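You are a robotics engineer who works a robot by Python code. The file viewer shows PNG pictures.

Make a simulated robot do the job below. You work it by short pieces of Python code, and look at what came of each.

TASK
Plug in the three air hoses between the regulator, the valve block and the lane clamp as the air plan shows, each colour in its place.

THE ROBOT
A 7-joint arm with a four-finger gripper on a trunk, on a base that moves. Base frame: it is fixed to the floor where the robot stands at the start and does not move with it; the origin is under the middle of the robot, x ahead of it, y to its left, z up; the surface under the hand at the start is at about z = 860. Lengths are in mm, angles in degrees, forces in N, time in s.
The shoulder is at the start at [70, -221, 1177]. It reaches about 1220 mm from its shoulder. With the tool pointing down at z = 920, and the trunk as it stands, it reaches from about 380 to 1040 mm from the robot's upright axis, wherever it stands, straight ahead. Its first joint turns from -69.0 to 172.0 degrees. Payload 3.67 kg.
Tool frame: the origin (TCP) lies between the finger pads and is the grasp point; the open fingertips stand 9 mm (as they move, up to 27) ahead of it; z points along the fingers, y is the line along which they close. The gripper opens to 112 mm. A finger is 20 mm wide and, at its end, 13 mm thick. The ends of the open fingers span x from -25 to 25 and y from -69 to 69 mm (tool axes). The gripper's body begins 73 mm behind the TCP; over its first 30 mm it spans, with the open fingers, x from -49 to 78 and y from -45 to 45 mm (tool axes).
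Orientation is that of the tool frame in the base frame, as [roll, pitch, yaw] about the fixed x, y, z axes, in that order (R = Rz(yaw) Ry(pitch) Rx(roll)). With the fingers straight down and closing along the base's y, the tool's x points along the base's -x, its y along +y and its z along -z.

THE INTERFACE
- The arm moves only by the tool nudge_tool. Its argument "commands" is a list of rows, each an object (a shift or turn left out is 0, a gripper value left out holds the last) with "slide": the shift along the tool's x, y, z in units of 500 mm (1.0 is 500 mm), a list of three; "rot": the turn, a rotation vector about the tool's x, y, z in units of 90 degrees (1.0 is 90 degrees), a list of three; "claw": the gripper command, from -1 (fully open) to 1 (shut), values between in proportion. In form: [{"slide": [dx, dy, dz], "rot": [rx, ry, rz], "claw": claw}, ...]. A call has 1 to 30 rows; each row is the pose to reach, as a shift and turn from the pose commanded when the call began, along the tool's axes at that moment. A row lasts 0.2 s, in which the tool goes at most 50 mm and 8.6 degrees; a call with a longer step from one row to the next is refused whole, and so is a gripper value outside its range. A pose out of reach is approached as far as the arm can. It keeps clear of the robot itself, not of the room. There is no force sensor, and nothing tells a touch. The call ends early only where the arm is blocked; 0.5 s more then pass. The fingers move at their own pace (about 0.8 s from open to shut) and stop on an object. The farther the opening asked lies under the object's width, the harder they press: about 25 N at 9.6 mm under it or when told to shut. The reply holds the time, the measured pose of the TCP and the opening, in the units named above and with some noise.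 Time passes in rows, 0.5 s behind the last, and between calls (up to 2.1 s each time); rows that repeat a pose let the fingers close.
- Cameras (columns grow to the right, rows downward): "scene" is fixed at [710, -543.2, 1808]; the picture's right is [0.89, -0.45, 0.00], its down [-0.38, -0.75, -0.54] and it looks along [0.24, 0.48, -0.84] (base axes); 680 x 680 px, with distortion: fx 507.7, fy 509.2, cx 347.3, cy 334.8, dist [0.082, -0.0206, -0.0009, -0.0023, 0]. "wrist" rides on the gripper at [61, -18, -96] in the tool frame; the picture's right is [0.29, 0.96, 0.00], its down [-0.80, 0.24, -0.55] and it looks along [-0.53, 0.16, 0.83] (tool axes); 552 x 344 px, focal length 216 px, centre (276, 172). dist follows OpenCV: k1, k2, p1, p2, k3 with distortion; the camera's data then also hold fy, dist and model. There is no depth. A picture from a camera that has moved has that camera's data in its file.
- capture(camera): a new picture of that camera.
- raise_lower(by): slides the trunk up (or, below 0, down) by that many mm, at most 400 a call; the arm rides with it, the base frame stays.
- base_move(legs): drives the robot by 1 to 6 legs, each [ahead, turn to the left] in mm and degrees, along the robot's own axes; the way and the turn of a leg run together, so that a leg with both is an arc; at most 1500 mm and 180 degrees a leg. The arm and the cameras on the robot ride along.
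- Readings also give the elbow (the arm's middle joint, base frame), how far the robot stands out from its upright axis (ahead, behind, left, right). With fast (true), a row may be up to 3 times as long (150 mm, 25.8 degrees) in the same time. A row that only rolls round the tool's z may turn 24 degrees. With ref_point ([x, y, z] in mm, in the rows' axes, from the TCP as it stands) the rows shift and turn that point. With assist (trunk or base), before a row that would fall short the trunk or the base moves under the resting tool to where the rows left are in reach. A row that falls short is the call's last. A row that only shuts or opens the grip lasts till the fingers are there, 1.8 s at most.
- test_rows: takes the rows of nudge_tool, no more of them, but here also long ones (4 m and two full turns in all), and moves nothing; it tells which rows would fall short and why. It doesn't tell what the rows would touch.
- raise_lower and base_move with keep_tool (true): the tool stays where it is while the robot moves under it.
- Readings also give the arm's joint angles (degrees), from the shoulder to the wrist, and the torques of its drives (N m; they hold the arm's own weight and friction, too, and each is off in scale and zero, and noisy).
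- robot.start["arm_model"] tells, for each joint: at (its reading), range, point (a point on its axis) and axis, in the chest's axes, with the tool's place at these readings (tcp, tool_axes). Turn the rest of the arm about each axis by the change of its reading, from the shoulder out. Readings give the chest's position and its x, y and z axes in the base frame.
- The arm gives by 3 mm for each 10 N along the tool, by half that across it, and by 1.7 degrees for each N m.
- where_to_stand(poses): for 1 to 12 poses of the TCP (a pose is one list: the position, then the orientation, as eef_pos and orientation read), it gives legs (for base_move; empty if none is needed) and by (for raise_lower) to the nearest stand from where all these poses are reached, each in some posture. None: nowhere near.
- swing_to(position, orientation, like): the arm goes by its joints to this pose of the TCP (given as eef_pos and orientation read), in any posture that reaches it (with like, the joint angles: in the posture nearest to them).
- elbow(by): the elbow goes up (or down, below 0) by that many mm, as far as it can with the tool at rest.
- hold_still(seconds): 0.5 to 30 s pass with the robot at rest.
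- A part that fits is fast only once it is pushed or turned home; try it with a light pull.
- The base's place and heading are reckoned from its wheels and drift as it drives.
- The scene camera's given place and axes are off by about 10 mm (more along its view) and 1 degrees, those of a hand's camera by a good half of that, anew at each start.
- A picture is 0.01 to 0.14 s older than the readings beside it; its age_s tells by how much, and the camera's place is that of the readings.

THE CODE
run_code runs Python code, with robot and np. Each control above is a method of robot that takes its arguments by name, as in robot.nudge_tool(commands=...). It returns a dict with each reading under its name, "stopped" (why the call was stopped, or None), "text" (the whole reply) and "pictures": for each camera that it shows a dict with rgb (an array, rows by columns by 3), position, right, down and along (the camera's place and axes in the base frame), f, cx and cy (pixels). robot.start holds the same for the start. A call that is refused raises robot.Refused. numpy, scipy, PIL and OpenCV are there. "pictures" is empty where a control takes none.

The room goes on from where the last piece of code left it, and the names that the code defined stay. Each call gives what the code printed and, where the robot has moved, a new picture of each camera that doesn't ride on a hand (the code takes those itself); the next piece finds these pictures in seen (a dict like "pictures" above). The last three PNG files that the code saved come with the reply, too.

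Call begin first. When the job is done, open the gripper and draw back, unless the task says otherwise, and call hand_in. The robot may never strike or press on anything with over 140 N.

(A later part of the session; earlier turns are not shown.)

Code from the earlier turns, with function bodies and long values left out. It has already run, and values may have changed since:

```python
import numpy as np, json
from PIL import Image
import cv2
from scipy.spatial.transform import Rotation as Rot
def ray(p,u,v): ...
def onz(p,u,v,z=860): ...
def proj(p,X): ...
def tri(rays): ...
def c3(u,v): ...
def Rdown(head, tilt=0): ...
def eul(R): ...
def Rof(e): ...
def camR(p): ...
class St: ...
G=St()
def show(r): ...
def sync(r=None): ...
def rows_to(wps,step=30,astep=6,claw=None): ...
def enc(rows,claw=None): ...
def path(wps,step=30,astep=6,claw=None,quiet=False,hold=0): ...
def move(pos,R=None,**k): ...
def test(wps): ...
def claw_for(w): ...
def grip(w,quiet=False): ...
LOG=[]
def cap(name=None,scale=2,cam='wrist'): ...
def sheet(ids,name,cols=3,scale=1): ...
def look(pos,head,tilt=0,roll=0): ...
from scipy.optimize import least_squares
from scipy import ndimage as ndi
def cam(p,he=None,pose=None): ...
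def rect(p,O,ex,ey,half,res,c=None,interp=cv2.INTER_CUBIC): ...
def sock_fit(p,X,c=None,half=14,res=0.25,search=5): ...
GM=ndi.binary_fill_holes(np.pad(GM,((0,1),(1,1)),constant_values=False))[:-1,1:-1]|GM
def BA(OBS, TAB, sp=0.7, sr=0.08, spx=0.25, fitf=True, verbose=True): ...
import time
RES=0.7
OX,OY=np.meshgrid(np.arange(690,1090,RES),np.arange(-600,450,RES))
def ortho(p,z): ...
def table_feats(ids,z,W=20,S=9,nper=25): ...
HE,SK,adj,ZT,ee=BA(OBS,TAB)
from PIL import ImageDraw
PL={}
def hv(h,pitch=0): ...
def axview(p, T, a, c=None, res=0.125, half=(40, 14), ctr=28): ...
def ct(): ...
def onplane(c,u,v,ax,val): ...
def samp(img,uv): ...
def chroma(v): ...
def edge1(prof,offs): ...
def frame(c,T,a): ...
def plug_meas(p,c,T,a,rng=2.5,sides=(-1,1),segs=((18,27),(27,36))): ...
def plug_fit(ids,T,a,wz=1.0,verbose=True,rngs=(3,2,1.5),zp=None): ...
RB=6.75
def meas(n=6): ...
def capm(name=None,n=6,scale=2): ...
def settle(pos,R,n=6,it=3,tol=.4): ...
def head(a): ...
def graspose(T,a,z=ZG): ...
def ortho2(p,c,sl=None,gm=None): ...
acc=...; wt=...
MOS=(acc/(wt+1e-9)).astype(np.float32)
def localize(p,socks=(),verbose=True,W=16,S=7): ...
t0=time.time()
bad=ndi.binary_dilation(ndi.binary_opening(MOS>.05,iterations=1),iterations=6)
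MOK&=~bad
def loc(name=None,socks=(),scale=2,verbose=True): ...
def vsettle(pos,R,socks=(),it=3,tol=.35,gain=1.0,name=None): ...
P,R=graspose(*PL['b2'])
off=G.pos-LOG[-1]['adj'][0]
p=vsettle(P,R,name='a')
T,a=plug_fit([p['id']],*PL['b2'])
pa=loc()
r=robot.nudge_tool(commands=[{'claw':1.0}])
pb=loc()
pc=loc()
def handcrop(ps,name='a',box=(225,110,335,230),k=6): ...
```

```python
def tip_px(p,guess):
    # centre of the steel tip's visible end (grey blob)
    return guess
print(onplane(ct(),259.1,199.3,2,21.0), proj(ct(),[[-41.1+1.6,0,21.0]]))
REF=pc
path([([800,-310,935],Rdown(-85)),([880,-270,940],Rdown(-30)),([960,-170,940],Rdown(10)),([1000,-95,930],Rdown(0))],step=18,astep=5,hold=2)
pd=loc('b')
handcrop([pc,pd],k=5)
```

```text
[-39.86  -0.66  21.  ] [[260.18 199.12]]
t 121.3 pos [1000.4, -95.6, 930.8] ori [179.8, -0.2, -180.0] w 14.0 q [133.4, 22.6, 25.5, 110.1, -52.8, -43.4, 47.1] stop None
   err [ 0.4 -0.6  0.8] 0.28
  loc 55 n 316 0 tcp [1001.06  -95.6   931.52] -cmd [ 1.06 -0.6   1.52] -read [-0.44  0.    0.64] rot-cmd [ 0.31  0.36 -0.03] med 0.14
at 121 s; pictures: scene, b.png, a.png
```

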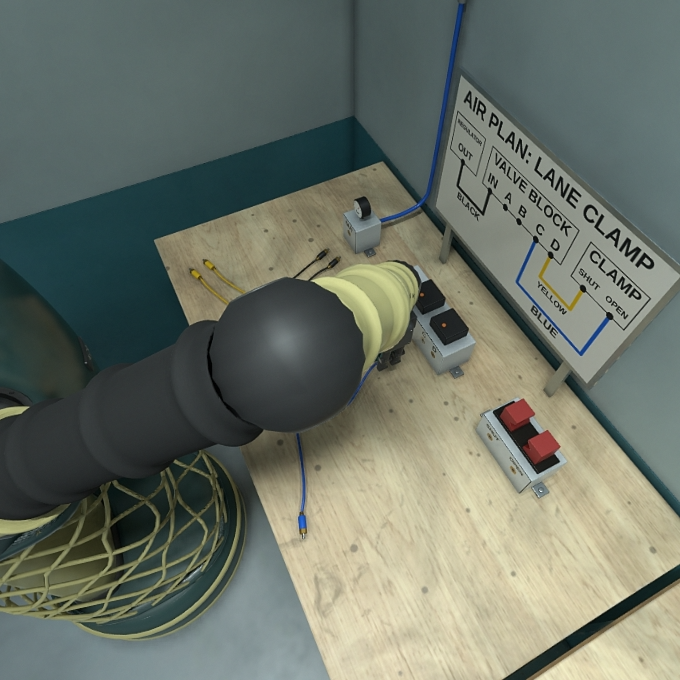

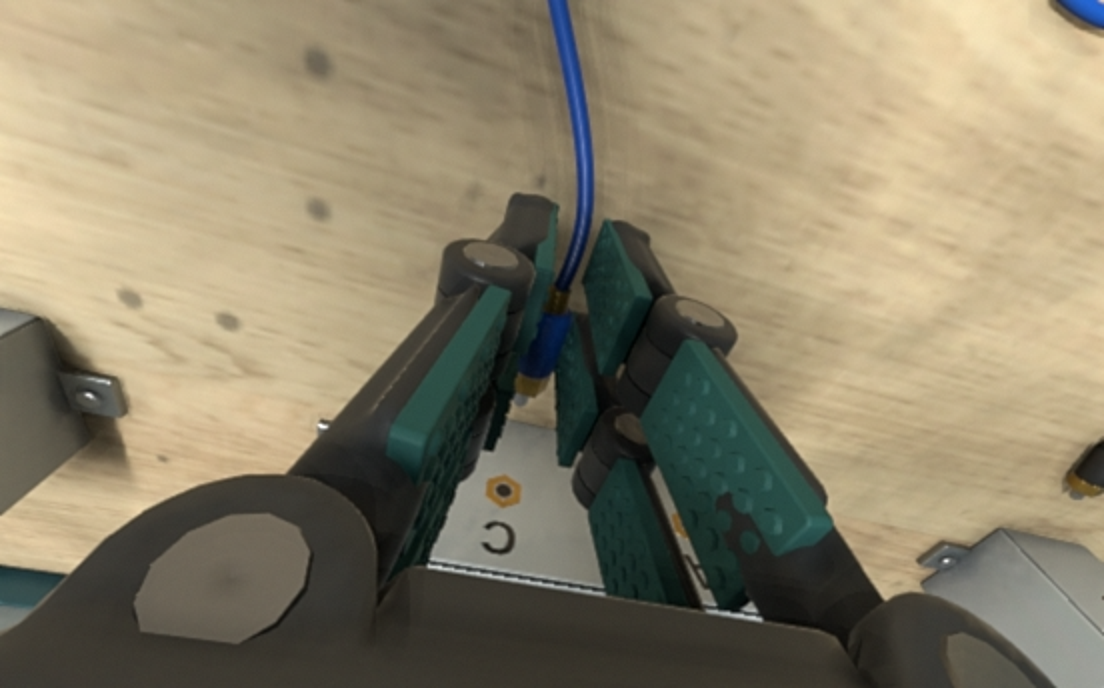

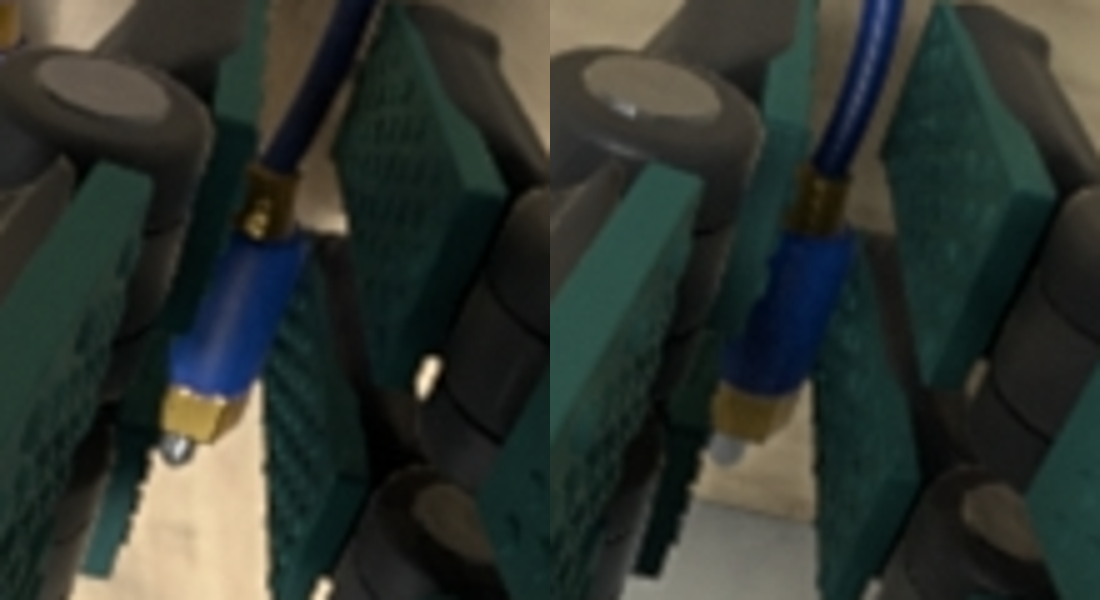

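```python
TIP=np.array([-41.3,-0.55,21.0])
R0=Rdown(0)
def tipw(p): return p['adj'][0]+p['adj'][1]@TIP
def tipto(k,dx,it=4,tol=.25,socks=None,dy=0,dz=0,gain=.8):
    tgt=SK[k]+[dx,dy,dz]; socks=(k,) if socks is None else socks
    p=LOG[-1]; e=tgt-tipw(p)
    move(p['cmd'][0]+e,step=8,quiet=True,hold=2)
    for n in range(it+1):
        p=loc(socks=socks); e=tgt-tipw(p); print('   tip err',e)
        if (np.abs(e[1:]).max()<tol and abs(e[0])<.8) or n==it: break
        move(G.pos+e*gain,quiet=True,hold=2)
    return p
p1=tipto('C',-15,it=1)
p2=tipto('C',-4.5)
handcrop([p1,p2],box=(225,140,315,250),k=7)
Image.fromarray(p2['rgb']).resize((1104,688),Image.BICUBIC).save('b.png')
```

```text
socket C rejected 17.439835148113158
  socket C rejected 17.474577676321175
  loc 56 n 233 0 tcp [1039.7   -88.27  924.59] -cmd [ 1.43 -0.24  0.38] -read [ 0.35 -0.5  -0.35] rot-cmd [ 0.31  0.4  -0.03] med 0.16
   tip err [-0.36 -0.36  1.17]
  socket C rejected 15.784817853146384
  socket C rejected 15.781386310984452
  loc 57 n 230 0 tcp [1039.73  -88.47  925.47] -cmd [ 1.75 -0.15  0.32] -read [-0.02 -0.4   0.04] rot-cmd [ 0.3   0.35 -0.02] med 0.16
   tip err [-0.41 -0.16  0.25]
  socket C rejected 11.014558415479705
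  socket C rejected 11.034806944026172
  loc 58 n 210 0 tcp [1048.94  -88.45  925.57] -cmd [0.87 0.03 0.17] -read [ 0.12 -0.74  0.24] rot-cmd [ 0.32  0.3  -0.05] med 0.18
   tip err [ 0.87 -0.17  0.12]
  socket C rejected 11.860075381506668
  socket C rejected 11.886390189082126
  loc 59 n 209 0 tcp [1049.23  -88.89  925.13] -cmd [ 0.47 -0.27 -0.37] -read [0.63 0.33 0.01] rot-cmd [ 0.3   0.3  -0.03] med 0.17
   tip err [0.58 0.26 0.56]
  socket C rejected 9.775334259474157
  socket C rejected 9.968591683697825
  loc 60 n 210 0 tcp [1049.86  -88.38  925.9 ] -cmd [ 0.64  0.03 -0.05] -read [0.21 0.93 0.9 ] rot-cmd [ 0.28  0.34 -0.03] med 0.18
   tip err [-0.04 -0.24 -0.18]
at 126 s; pictures: scene, a.png, b.png
```

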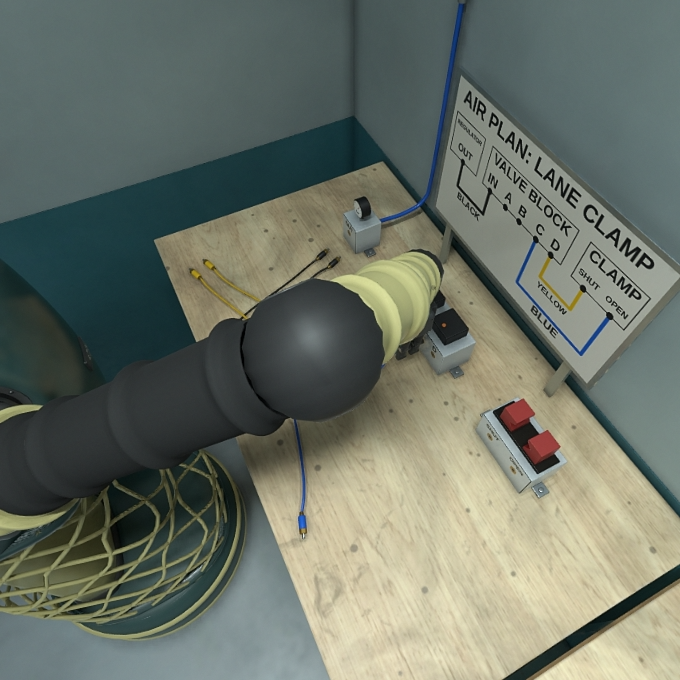

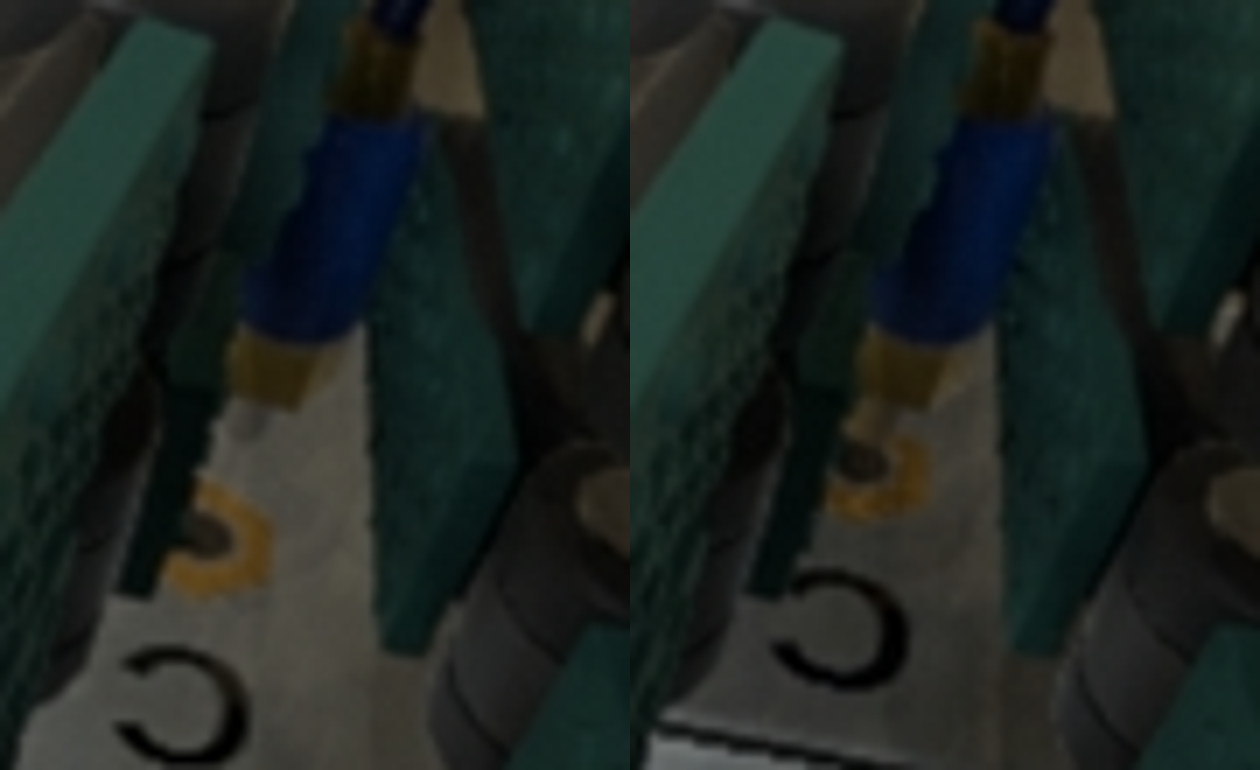

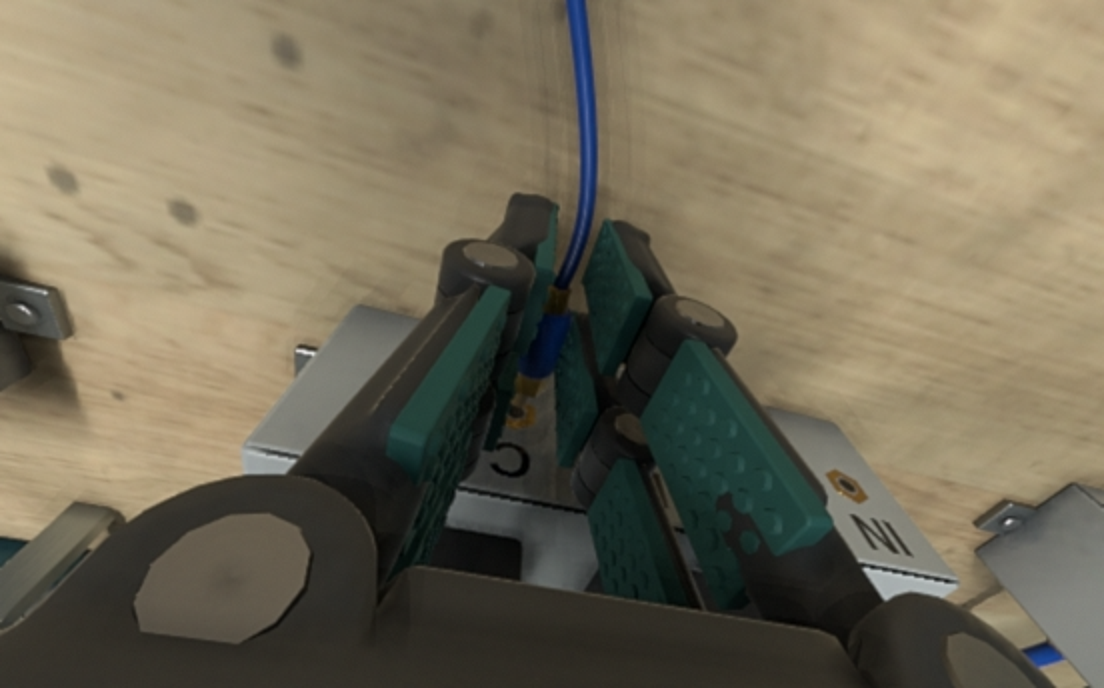

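```python
print(proj(cam(p2),SK['C']))
def push(k,steps,d=2.5):
    ps=[]
    for n in range(steps):
        move(G.pos+[d,0,0],quiet=True,hold=1); p=loc(verbose=False); ps.append(p)
        print('  tip-socket',tipw(p)-SK[k],'tcp-cmd',p['adj'][0]-G.pos,'rot',np.degrees(Rot.from_matrix(p['adj'][1]@G.R.T).as_rotvec()),'tq',G.last['joint torques'],G.last['gripper_width'])
    return ps
ps=push('C',4)
def bright(ps,name='a',box=(235,140,300,235),k=6,g=.6):
    ims=[np.array(Image.fromarray((255*(p['rgb']/255.)**g).astype(np.uint8)).crop(box).resize(((box[2]-box[0])*k,(box[3]-box[1])*k),Image.BICUBIC)) for p in ps]
    Image.fromarray(np.hstack(ims)).save(name+'.png')
bright(ps)
```

```text
[[256.8  205.34]]
  tip-socket [-1.84 -0.46  0.37] tcp-cmd [ 0.75 -0.67  0.14] rot [ 0.3   0.33 -0.04] tq [44.6, -3.71, 10.82, -9.17, -0.01, 0.11, 0.23] 14.0
  tip-socket [-0.07 -0.32  0.39] tcp-cmd [ 0.04 -0.62  0.18] rot [0.33 0.37 0.07] tq [45.85, -3.64, 10.37, -10.34, -0.56, 0.54, 0.32] 14.0
  tip-socket [ 1.77 -0.27  0.41] tcp-cmd [-0.58 -0.44  0.28] rot [ 0.24  0.48 -0.07] tq [44.94, -3.45, 11.47, -12.82, -0.62, 1.05, 0.14] 14.0
  tip-socket [ 3.34 -0.32  0.44] tcp-cmd [-1.48 -0.57  0.38] rot [0.15 0.57 0.09] tq [47.2, -2.41, 10.98, -14.89, -1.32, 1.57, 0.28] 14.0
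at 129 s; pictures: scene, a.png
```

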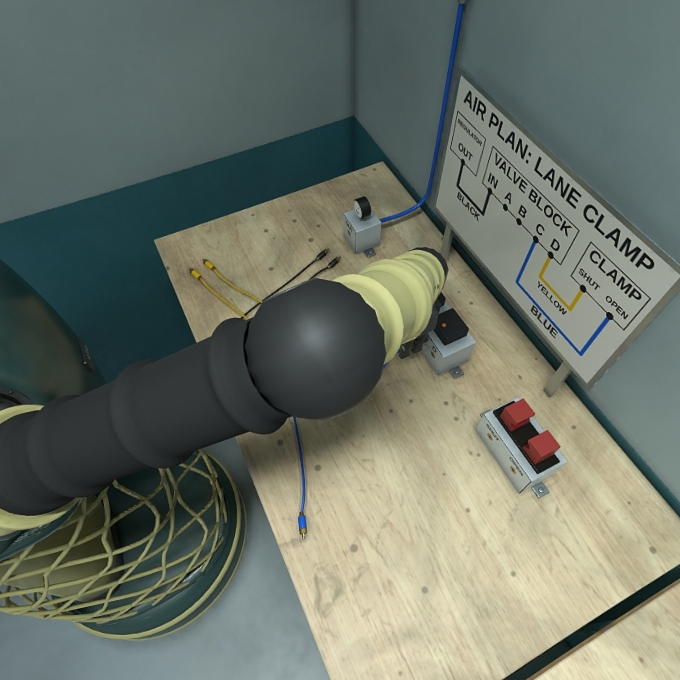

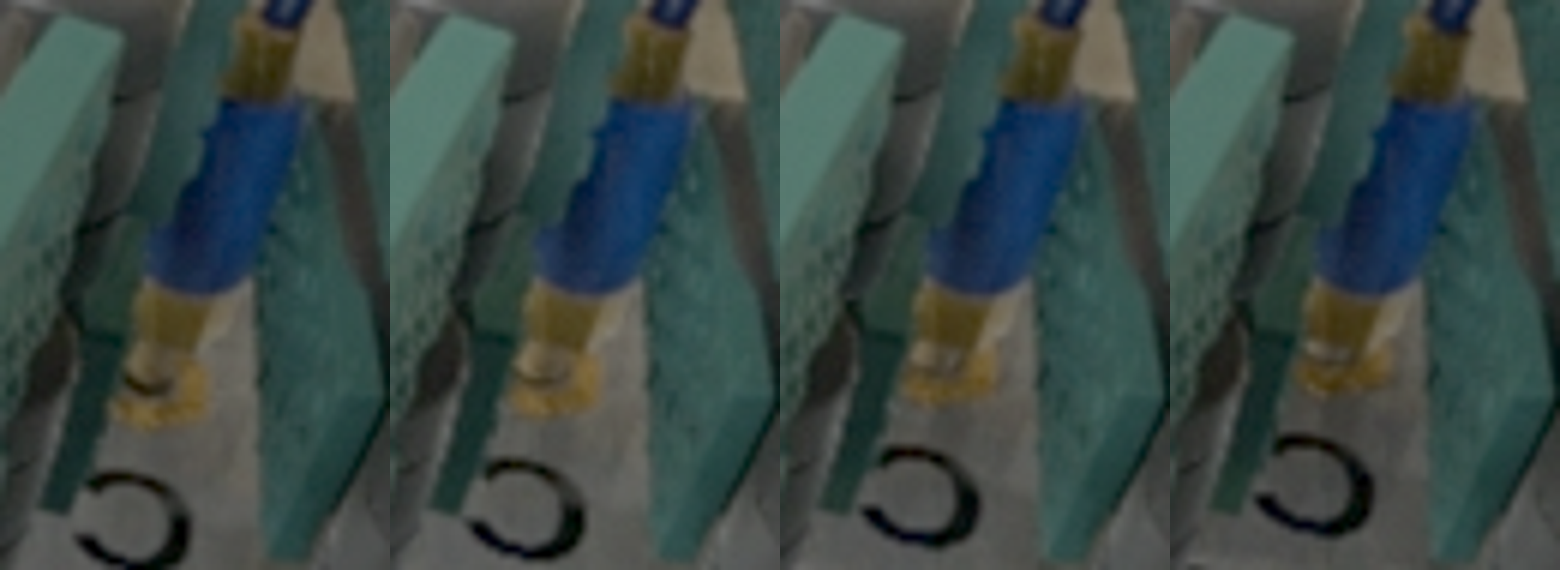

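```python
ps=push('C',4,d=2.0)
bright(ps)
```

```text
tip-socket [ 4.06 -0.28  0.39] tcp-cmd [-2.73 -0.51  0.38] rot [0.01 0.65 0.14] tq [48.7, -2.77, 11.37, -17.34, -1.79, 2.3, 0.22] 14.0
  tip-socket [ 6.44 -0.3   0.44] tcp-cmd [-2.38 -0.44  0.37] rot [-0.02  0.56  0.03] tq [47.37, -4.39, 10.81, -14.94, -1.3, 1.97, 0.17] 14.0
  tip-socket [ 8.39 -0.3   0.36] tcp-cmd [-2.43 -0.41  0.3 ] rot [-0.05  0.58  0.01] tq [47.74, -2.06, 11.65, -17.26, -1.59, 2.36, 0.12] 14.0
  tip-socket [ 8.42 -0.31  0.31] tcp-cmd [-4.33 -0.41  0.38] rot [-0.06  0.76 -0.02] tq [50.37, -3.78, 13.16, -18.62, -1.91, 3.5, 0.2] 14.0
at 131 s; pictures: scene, a.png
```

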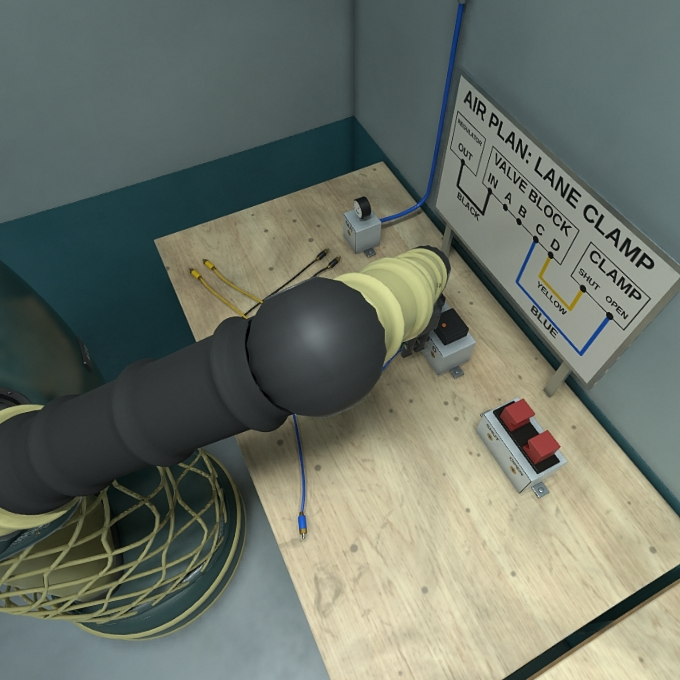

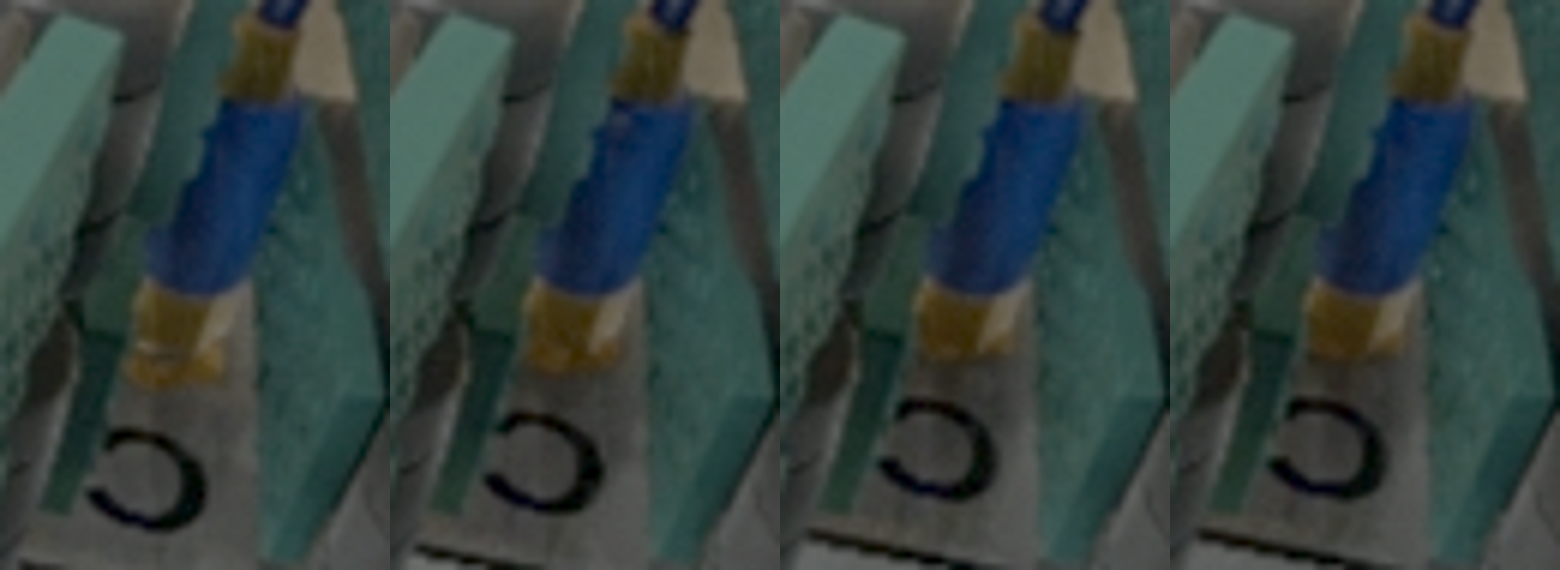

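```python
ps=push('C',1,d=1.5)
ps+=push('C',1,d=-6.3)
ps+=push('C',2,d=-1.0)
bright(ps)
```

```text
tip-socket [ 8.43 -0.3   0.31] tcp-cmd [-5.81 -0.37  0.4 ] rot [-0.09  0.78 -0.03] tq [49.14, -3.76, 13.55, -21.75, -2.68, 4.89, 0.22] 14.0
  tip-socket [ 8.39 -0.29  0.42] tcp-cmd [ 0.23 -0.32  0.07] rot [-0.07  0.18 -0.1 ] tq [46.61, -4.5, 12.97, -11.56, -0.19, 1.05, 0.18] 14.0
  tip-socket [ 8.4  -0.31  0.41] tcp-cmd [ 1.26 -0.37  0.11] rot [-0.04  0.24 -0.08] tq [46.03, -4.21, 12.39, -12.12, -0.36, 0.87, 0.09] 14.0
  tip-socket [ 8.41 -0.31  0.4 ] tcp-cmd [ 2.24 -0.32  0.06] rot [-0.04  0.18 -0.14] tq [45.5, -4.59, 13.17, -8.55, 0.23, 0.78, 0.16] 14.0
at 133 s; pictures: scene, a.png
```

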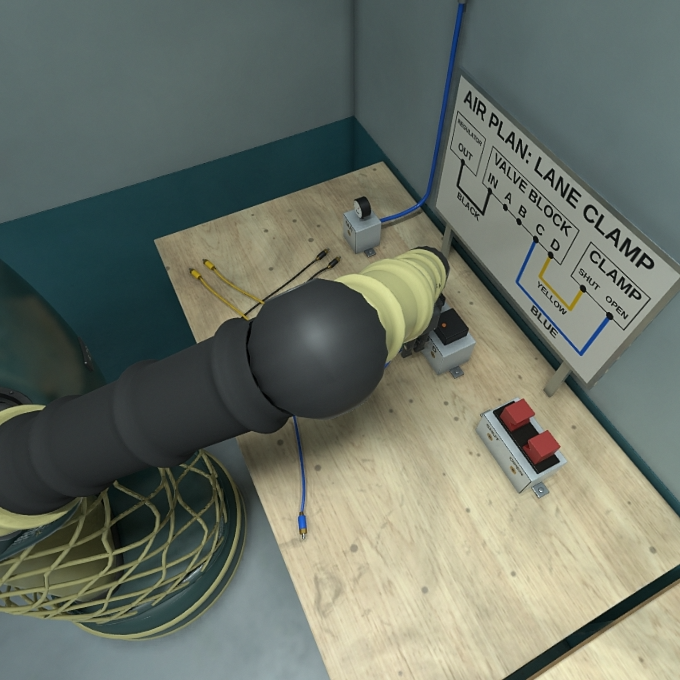

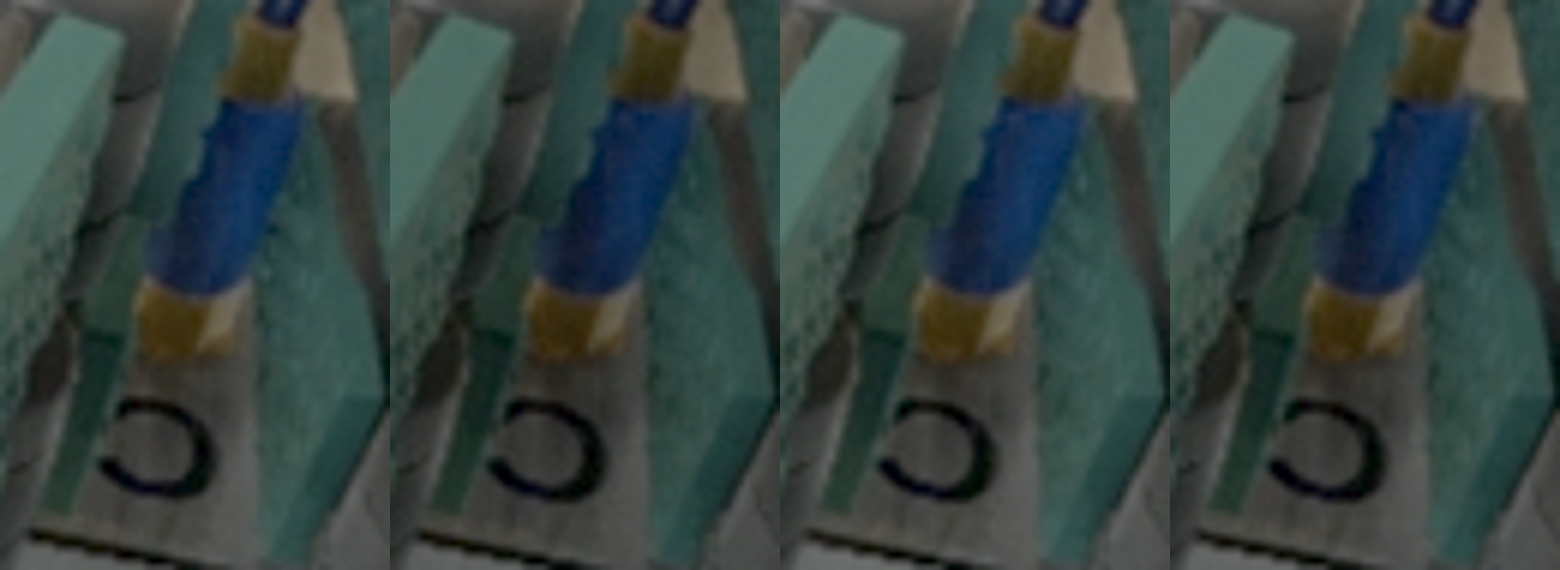

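```python
ps=push('C',1,d=-1.2)
move(G.pos+[2.7,0,0],quiet=True)
grip(30)
p=loc(); ps.append(p)
move(G.pos+[-3,0,60],step=15,quiet=True)
move(G.pos+[-20,0,0],quiet=True,hold=1)
p=loc('b'); bright(ps)
path([([900,-330,1000],Rdown(-60)),([790,-400,1000],Rdown(-100))])
```

```text
tip-socket [ 8.38 -0.3   0.41] tcp-cmd [ 3.35 -0.32 -0.06] rot [-0.01  0.01 -0.14] tq [43.6, -4.62, 12.35, -8.35, 0.63, -0.21, -0.13] 14.0
t 134.5 pos [1063.1, -88.9, 924.9] ori [-179.9, -0.3, 180.0] w 29.6 q [128.3, 21.3, 28.4, 100.5, -50.9, -47.5, 43.0] stop None
  loc 74 n 166 0 tcp [1063.66  -87.9   925.77] -cmd [ 1.73  0.51 -0.17] -read [ 0.66 -0.76  1.16] rot-cmd [-0.01  0.24 -0.06] med 0.19
  loc 75 n 349 0 tcp [1040.22  -88.56  986.43] -cmd [ 1.29 -0.15  0.49] -read [-0.44  0.19  1.06] rot-cmd [-0.01  0.22 -0.06] med 0.14
t 140.7 pos [791.7, -399.1, 1001.1] ori [-179.9, 0.0, 79.9] w 29.6 q [166.4, 27.0, -21.9, 129.5, -37.1, -32.4, 103.5] stop None
   err [1.7 0.9 1.1] 0.14
at 141 s; pictures: scene, b.png, a.png
```

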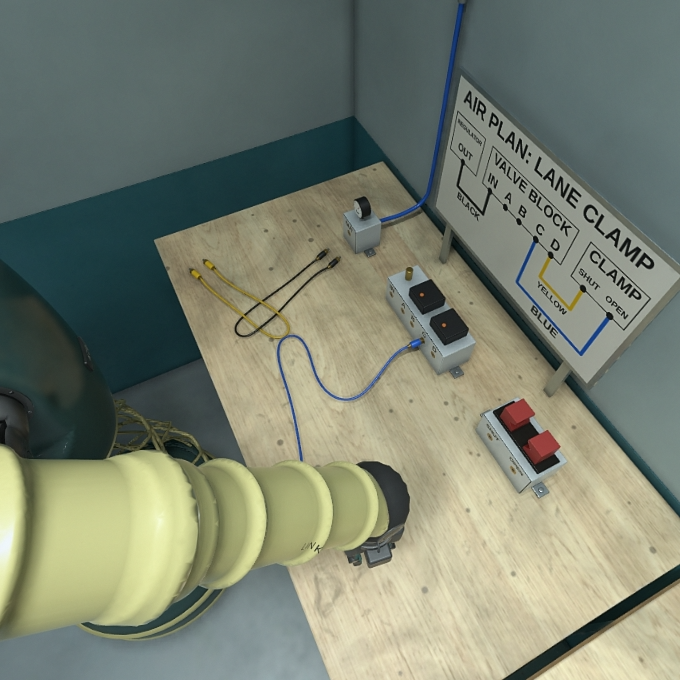

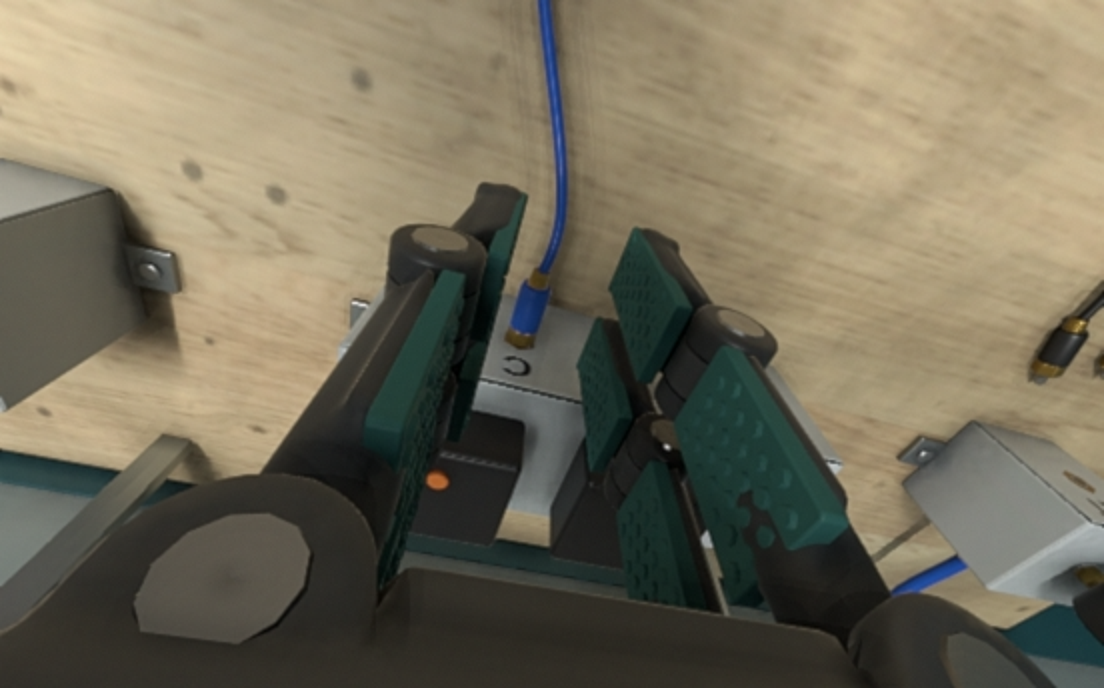

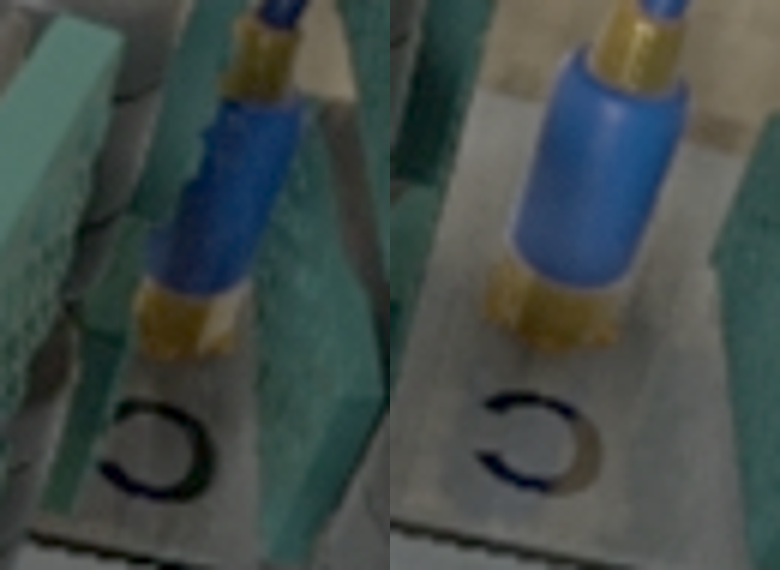

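```python
def hover(key,h=25,views=((0,0),)):
    T,a=PL[key]; P,R=graspose(T,a)
    move(P+[0,0,h],R,hold=2,quiet=True); p=loc('b')
    PL[key]=plug_fit([p['id']],T,a)
    Image.fromarray(axview(p,*PL[key])).save('a.png')
    return p
P,R=graspose(*PL['b1']); move(P+[0,0,70],R,quiet=True)
p=hover('b1')
```

```text
loc 76 n 111 0 tcp [ 722.63 -288.02  914.92] -cmd [-0.31 -0.94  2.22] -read [-0.79 -0.18 -0.75] rot-cmd [0.15 0.38 0.06] med 0.1
plug T [ 710.09 -326.7   866.7 ] head -108.1 pitch 0.0 dr -0.00 res [-0.1  0.1  0.1 -0.1  0.  -0.   0.  -0. ]
at 143 s; pictures: scene, b.png, a.png
```

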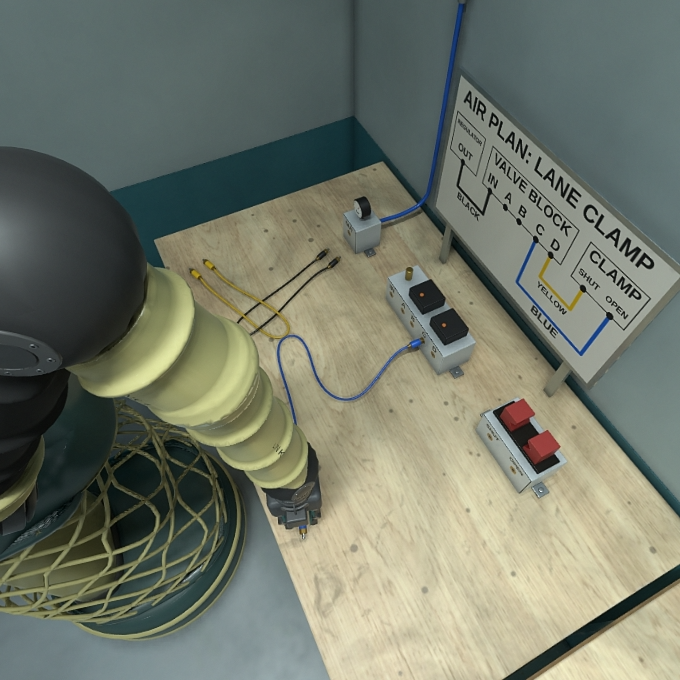

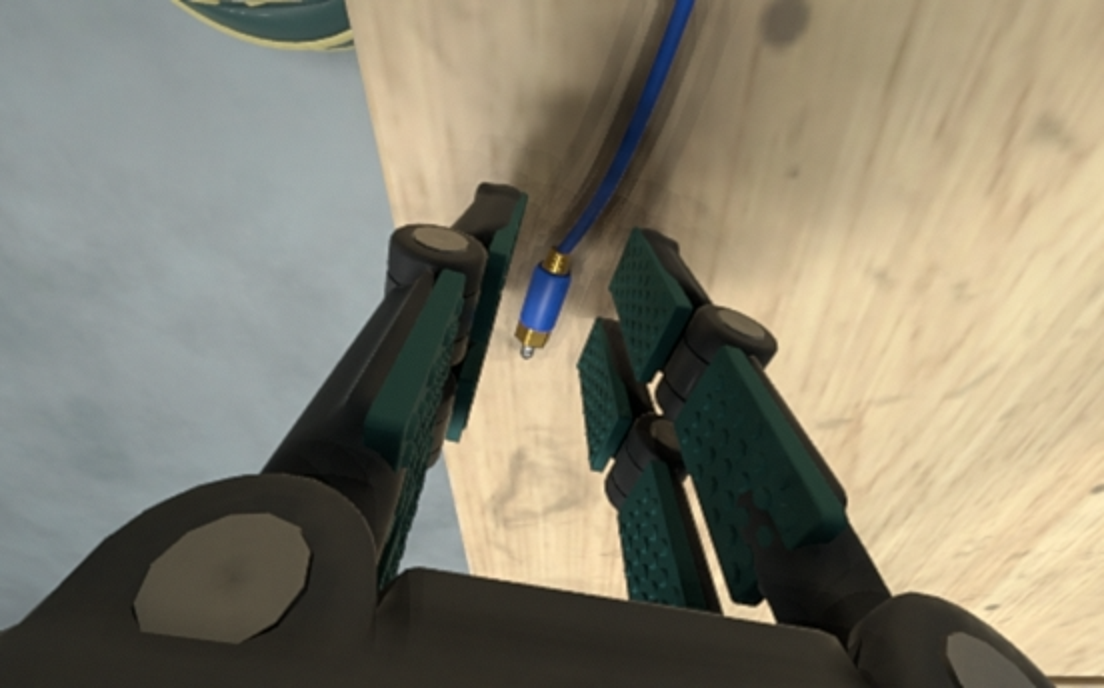

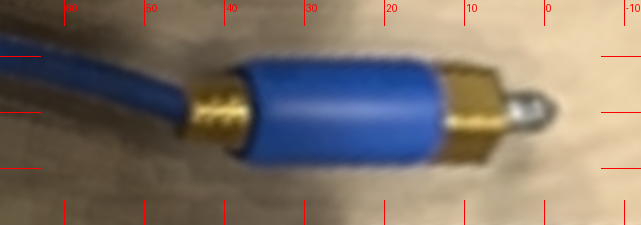

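```python
ZG=888.0
def descend(key):
    T,a=PL[key]; P,R=graspose(T,a,ZG); P=P+R@[0,.4,0]
    p=LOG[-1]; off=p['cmd'][0]-p['adj'][0]
    move(P+off+[0,0,3.5],R,step=12,hold=2,quiet=True)
    p=loc(); move(G.pos+(P-p['adj'][0]),R,hold=2,quiet=True)
    p=loc(); e=P-p['adj'][0]
    if np.abs(e).max()>.7:
        move(G.pos+e*.8,R,hold=2,quiet=True); p=loc()
    T,a=plug_fit([p['id']],T,a); PL[key]=(T,a)
    print('in tool',p['adj'][1].T@(T-p['adj'][0]),p['adj'][1].T@a); return p
def close_lift(key,h=30):
    global TIP
    pa=LOG[-1]; T,a=PL[key]
    r=robot.nudge_tool(commands=[{'claw':1.0}]); G.last=r; G.claw=1.; show(r)
    pb=loc()
    t=pb['adj'][1].T@(T-pb['adj'][0]); TIP=np.array([t[0],-.4,t[2]+.2]); print('TIP',TIP,t)
    move(G.pos+[0,0,h],step=10,hold=1,quiet=True); pc=cap()
    tipview([pa,pb,pc]); return pc
def tipview(ps,name='a',box=(240,135,305,215),k=7,g=.7):
    ims=[]
    for p in ps:
        im=Image.fromarray((255*(p['rgb']/255.)**g).astype(np.uint8)).crop(box).resize(((box[2]-box[0])*k,(box[3]-box[1])*k),Image.BICUBIC); d=ImageDraw.Draw(im)
        th=np.radians(np.linspace(-60,60,9))
        pts=[TIP+[1.6,0,0]]+[TIP+[16.3,RB*np.sin(t),-RB*np.cos(t)] for t in th]+[TIP+[45.5,3.5*np.sin(t),-3.5*np.cos(t)] for t in th[::2]]
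        for u,v in proj(ct(),pts):
            x,y=(u+.5-box[0])*k,(v+.5-box[1])*k; d.ellipse([x-1.5,y-1.5,x+1.5,y+1.5],fill='red')
        ims.append(np.array(im))
    Image.fromarray(np.hstack(ims)).save(name+'.png')
tipview([LOG[52],LOG[53],LOG[54]],'b')
descend('b1'); pc=close_lift('b1')
```

```text
loc 77 n 59 0 tcp [ 723.91 -287.78  890.97] -cmd [ 0.42 -0.88  1.69] -read [ 0.88  0.95 -0.67] rot-cmd [0.11 0.4  0.24] med 0.12
  loc 78 n 51 0 tcp [ 723.93 -287.31  888.12] -cmd [ 1.16 -0.35  1.81] -read [-0.1   0.47 -0.38] rot-cmd [0.09 0.37 0.2 ] med 0.13
  loc 79 n 53 0 tcp [ 722.91 -287.38  888.1 ] -cmd [0.74 0.01 1.88] -read [ 1.23  0.85 -0.74] rot-cmd [0.12 0.31 0.26] med 0.14
plug T [ 710.08 -326.65  866.7 ] head -108.4 pitch 0.0 dr -0.03 res [-0.   0.1  0.  -0.1  0.  -0.   0.  -0.1]
in tool [-41.32  -0.09  21.38] [-1.   -0.01 -0.  ]
t 146.4 pos [723.3, -288.1, 886.5] ori [-179.6, -0.2, 71.8] w 14.1 q [148.4, 13.8, -17.8, 143.2, -31.8, -3.6, 117.8] stop None
  loc 80 n 51 0 tcp [ 723.03 -287.74  887.82] -cmd [ 0.86 -0.35  1.61] -read [ 0.35 -0.18 -0.44] rot-cmd [ 0.11  0.25 -0.31] med 0.2
TIP [-41.02  -0.4   21.31] [-41.02   0.07  21.11]
at 148 s; pictures: scene, b.png, a.png
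```

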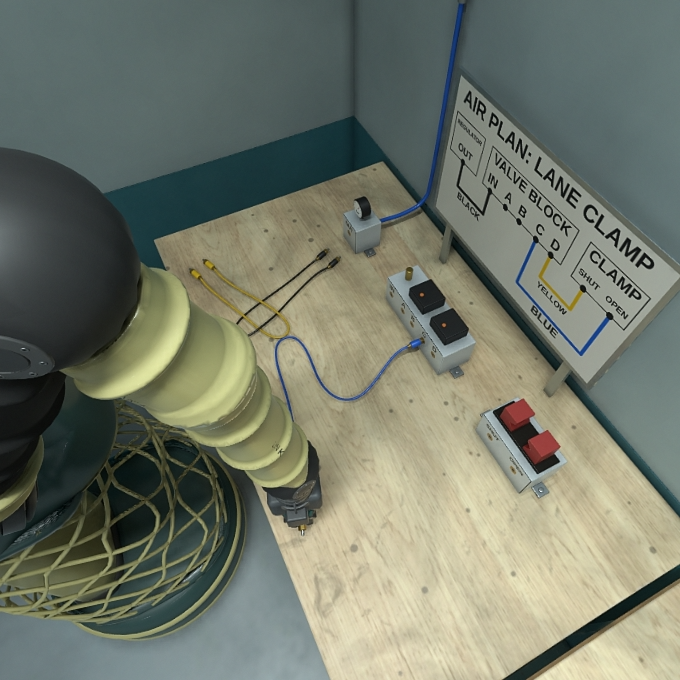

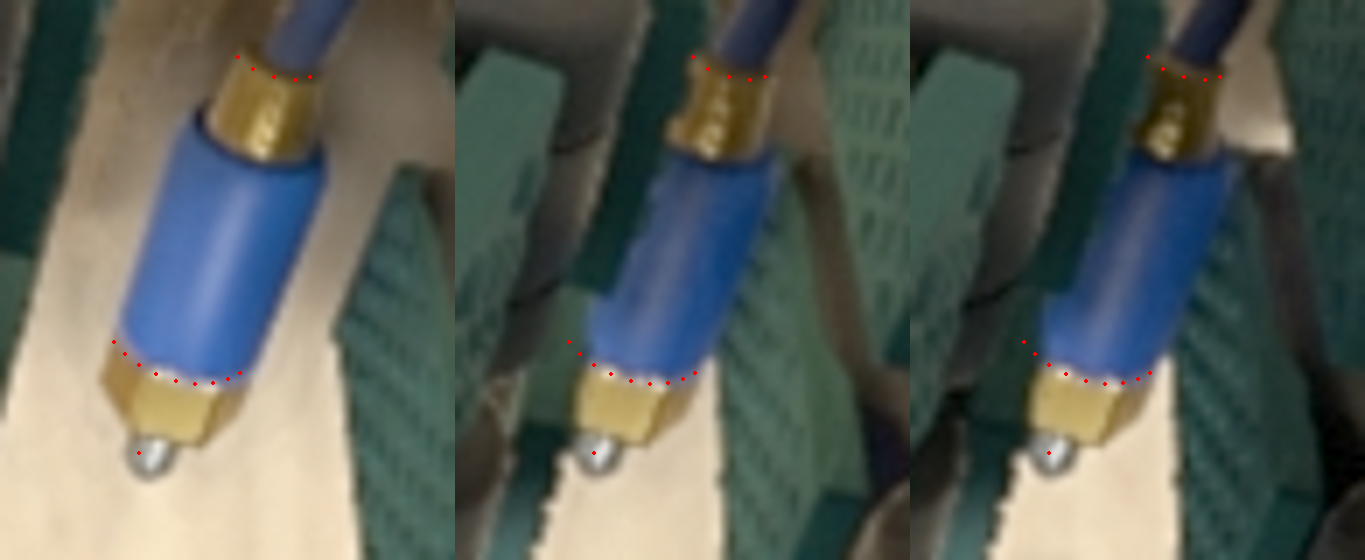

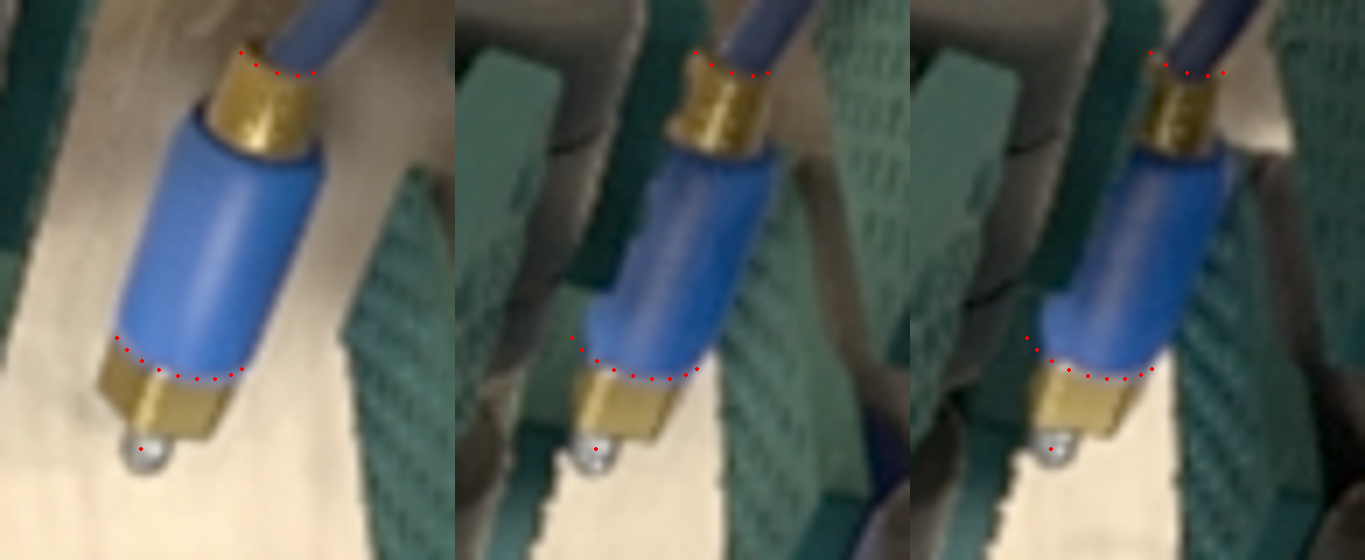

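```python
wps=[([750,-400,925],Rdown(-90)),([800,-490,925],Rdown(-60)),([900,-480,930],Rdown(0)),([1000,-400,930],Rdown(0))]
test(wps)
path(wps,step=18,astep=5,hold=2)
pd=loc('b',socks=('OPEN',)); tipview([pc,pd])
```

```text
every row is in reach
t 155.5 pos [1001.2, -400.1, 928.5] ori [-180.0, -0.1, 179.9] w 13.9 q [141.0, 44.1, 8.9, 103.0, -56.2, -49.7, 20.5] stop None
   err [ 1.2 -0.1 -1.5] 0.14
  loc 82 n 250 1 tcp [1001.26 -400.5   929.56] -cmd [ 1.26 -0.5  -0.44] -read [ 0.44 -0.08  0.5 ] rot-cmd [-0.1   0.31 -0.09] med 0.2
at 156 s; pictures: scene, b.png, a.png
```

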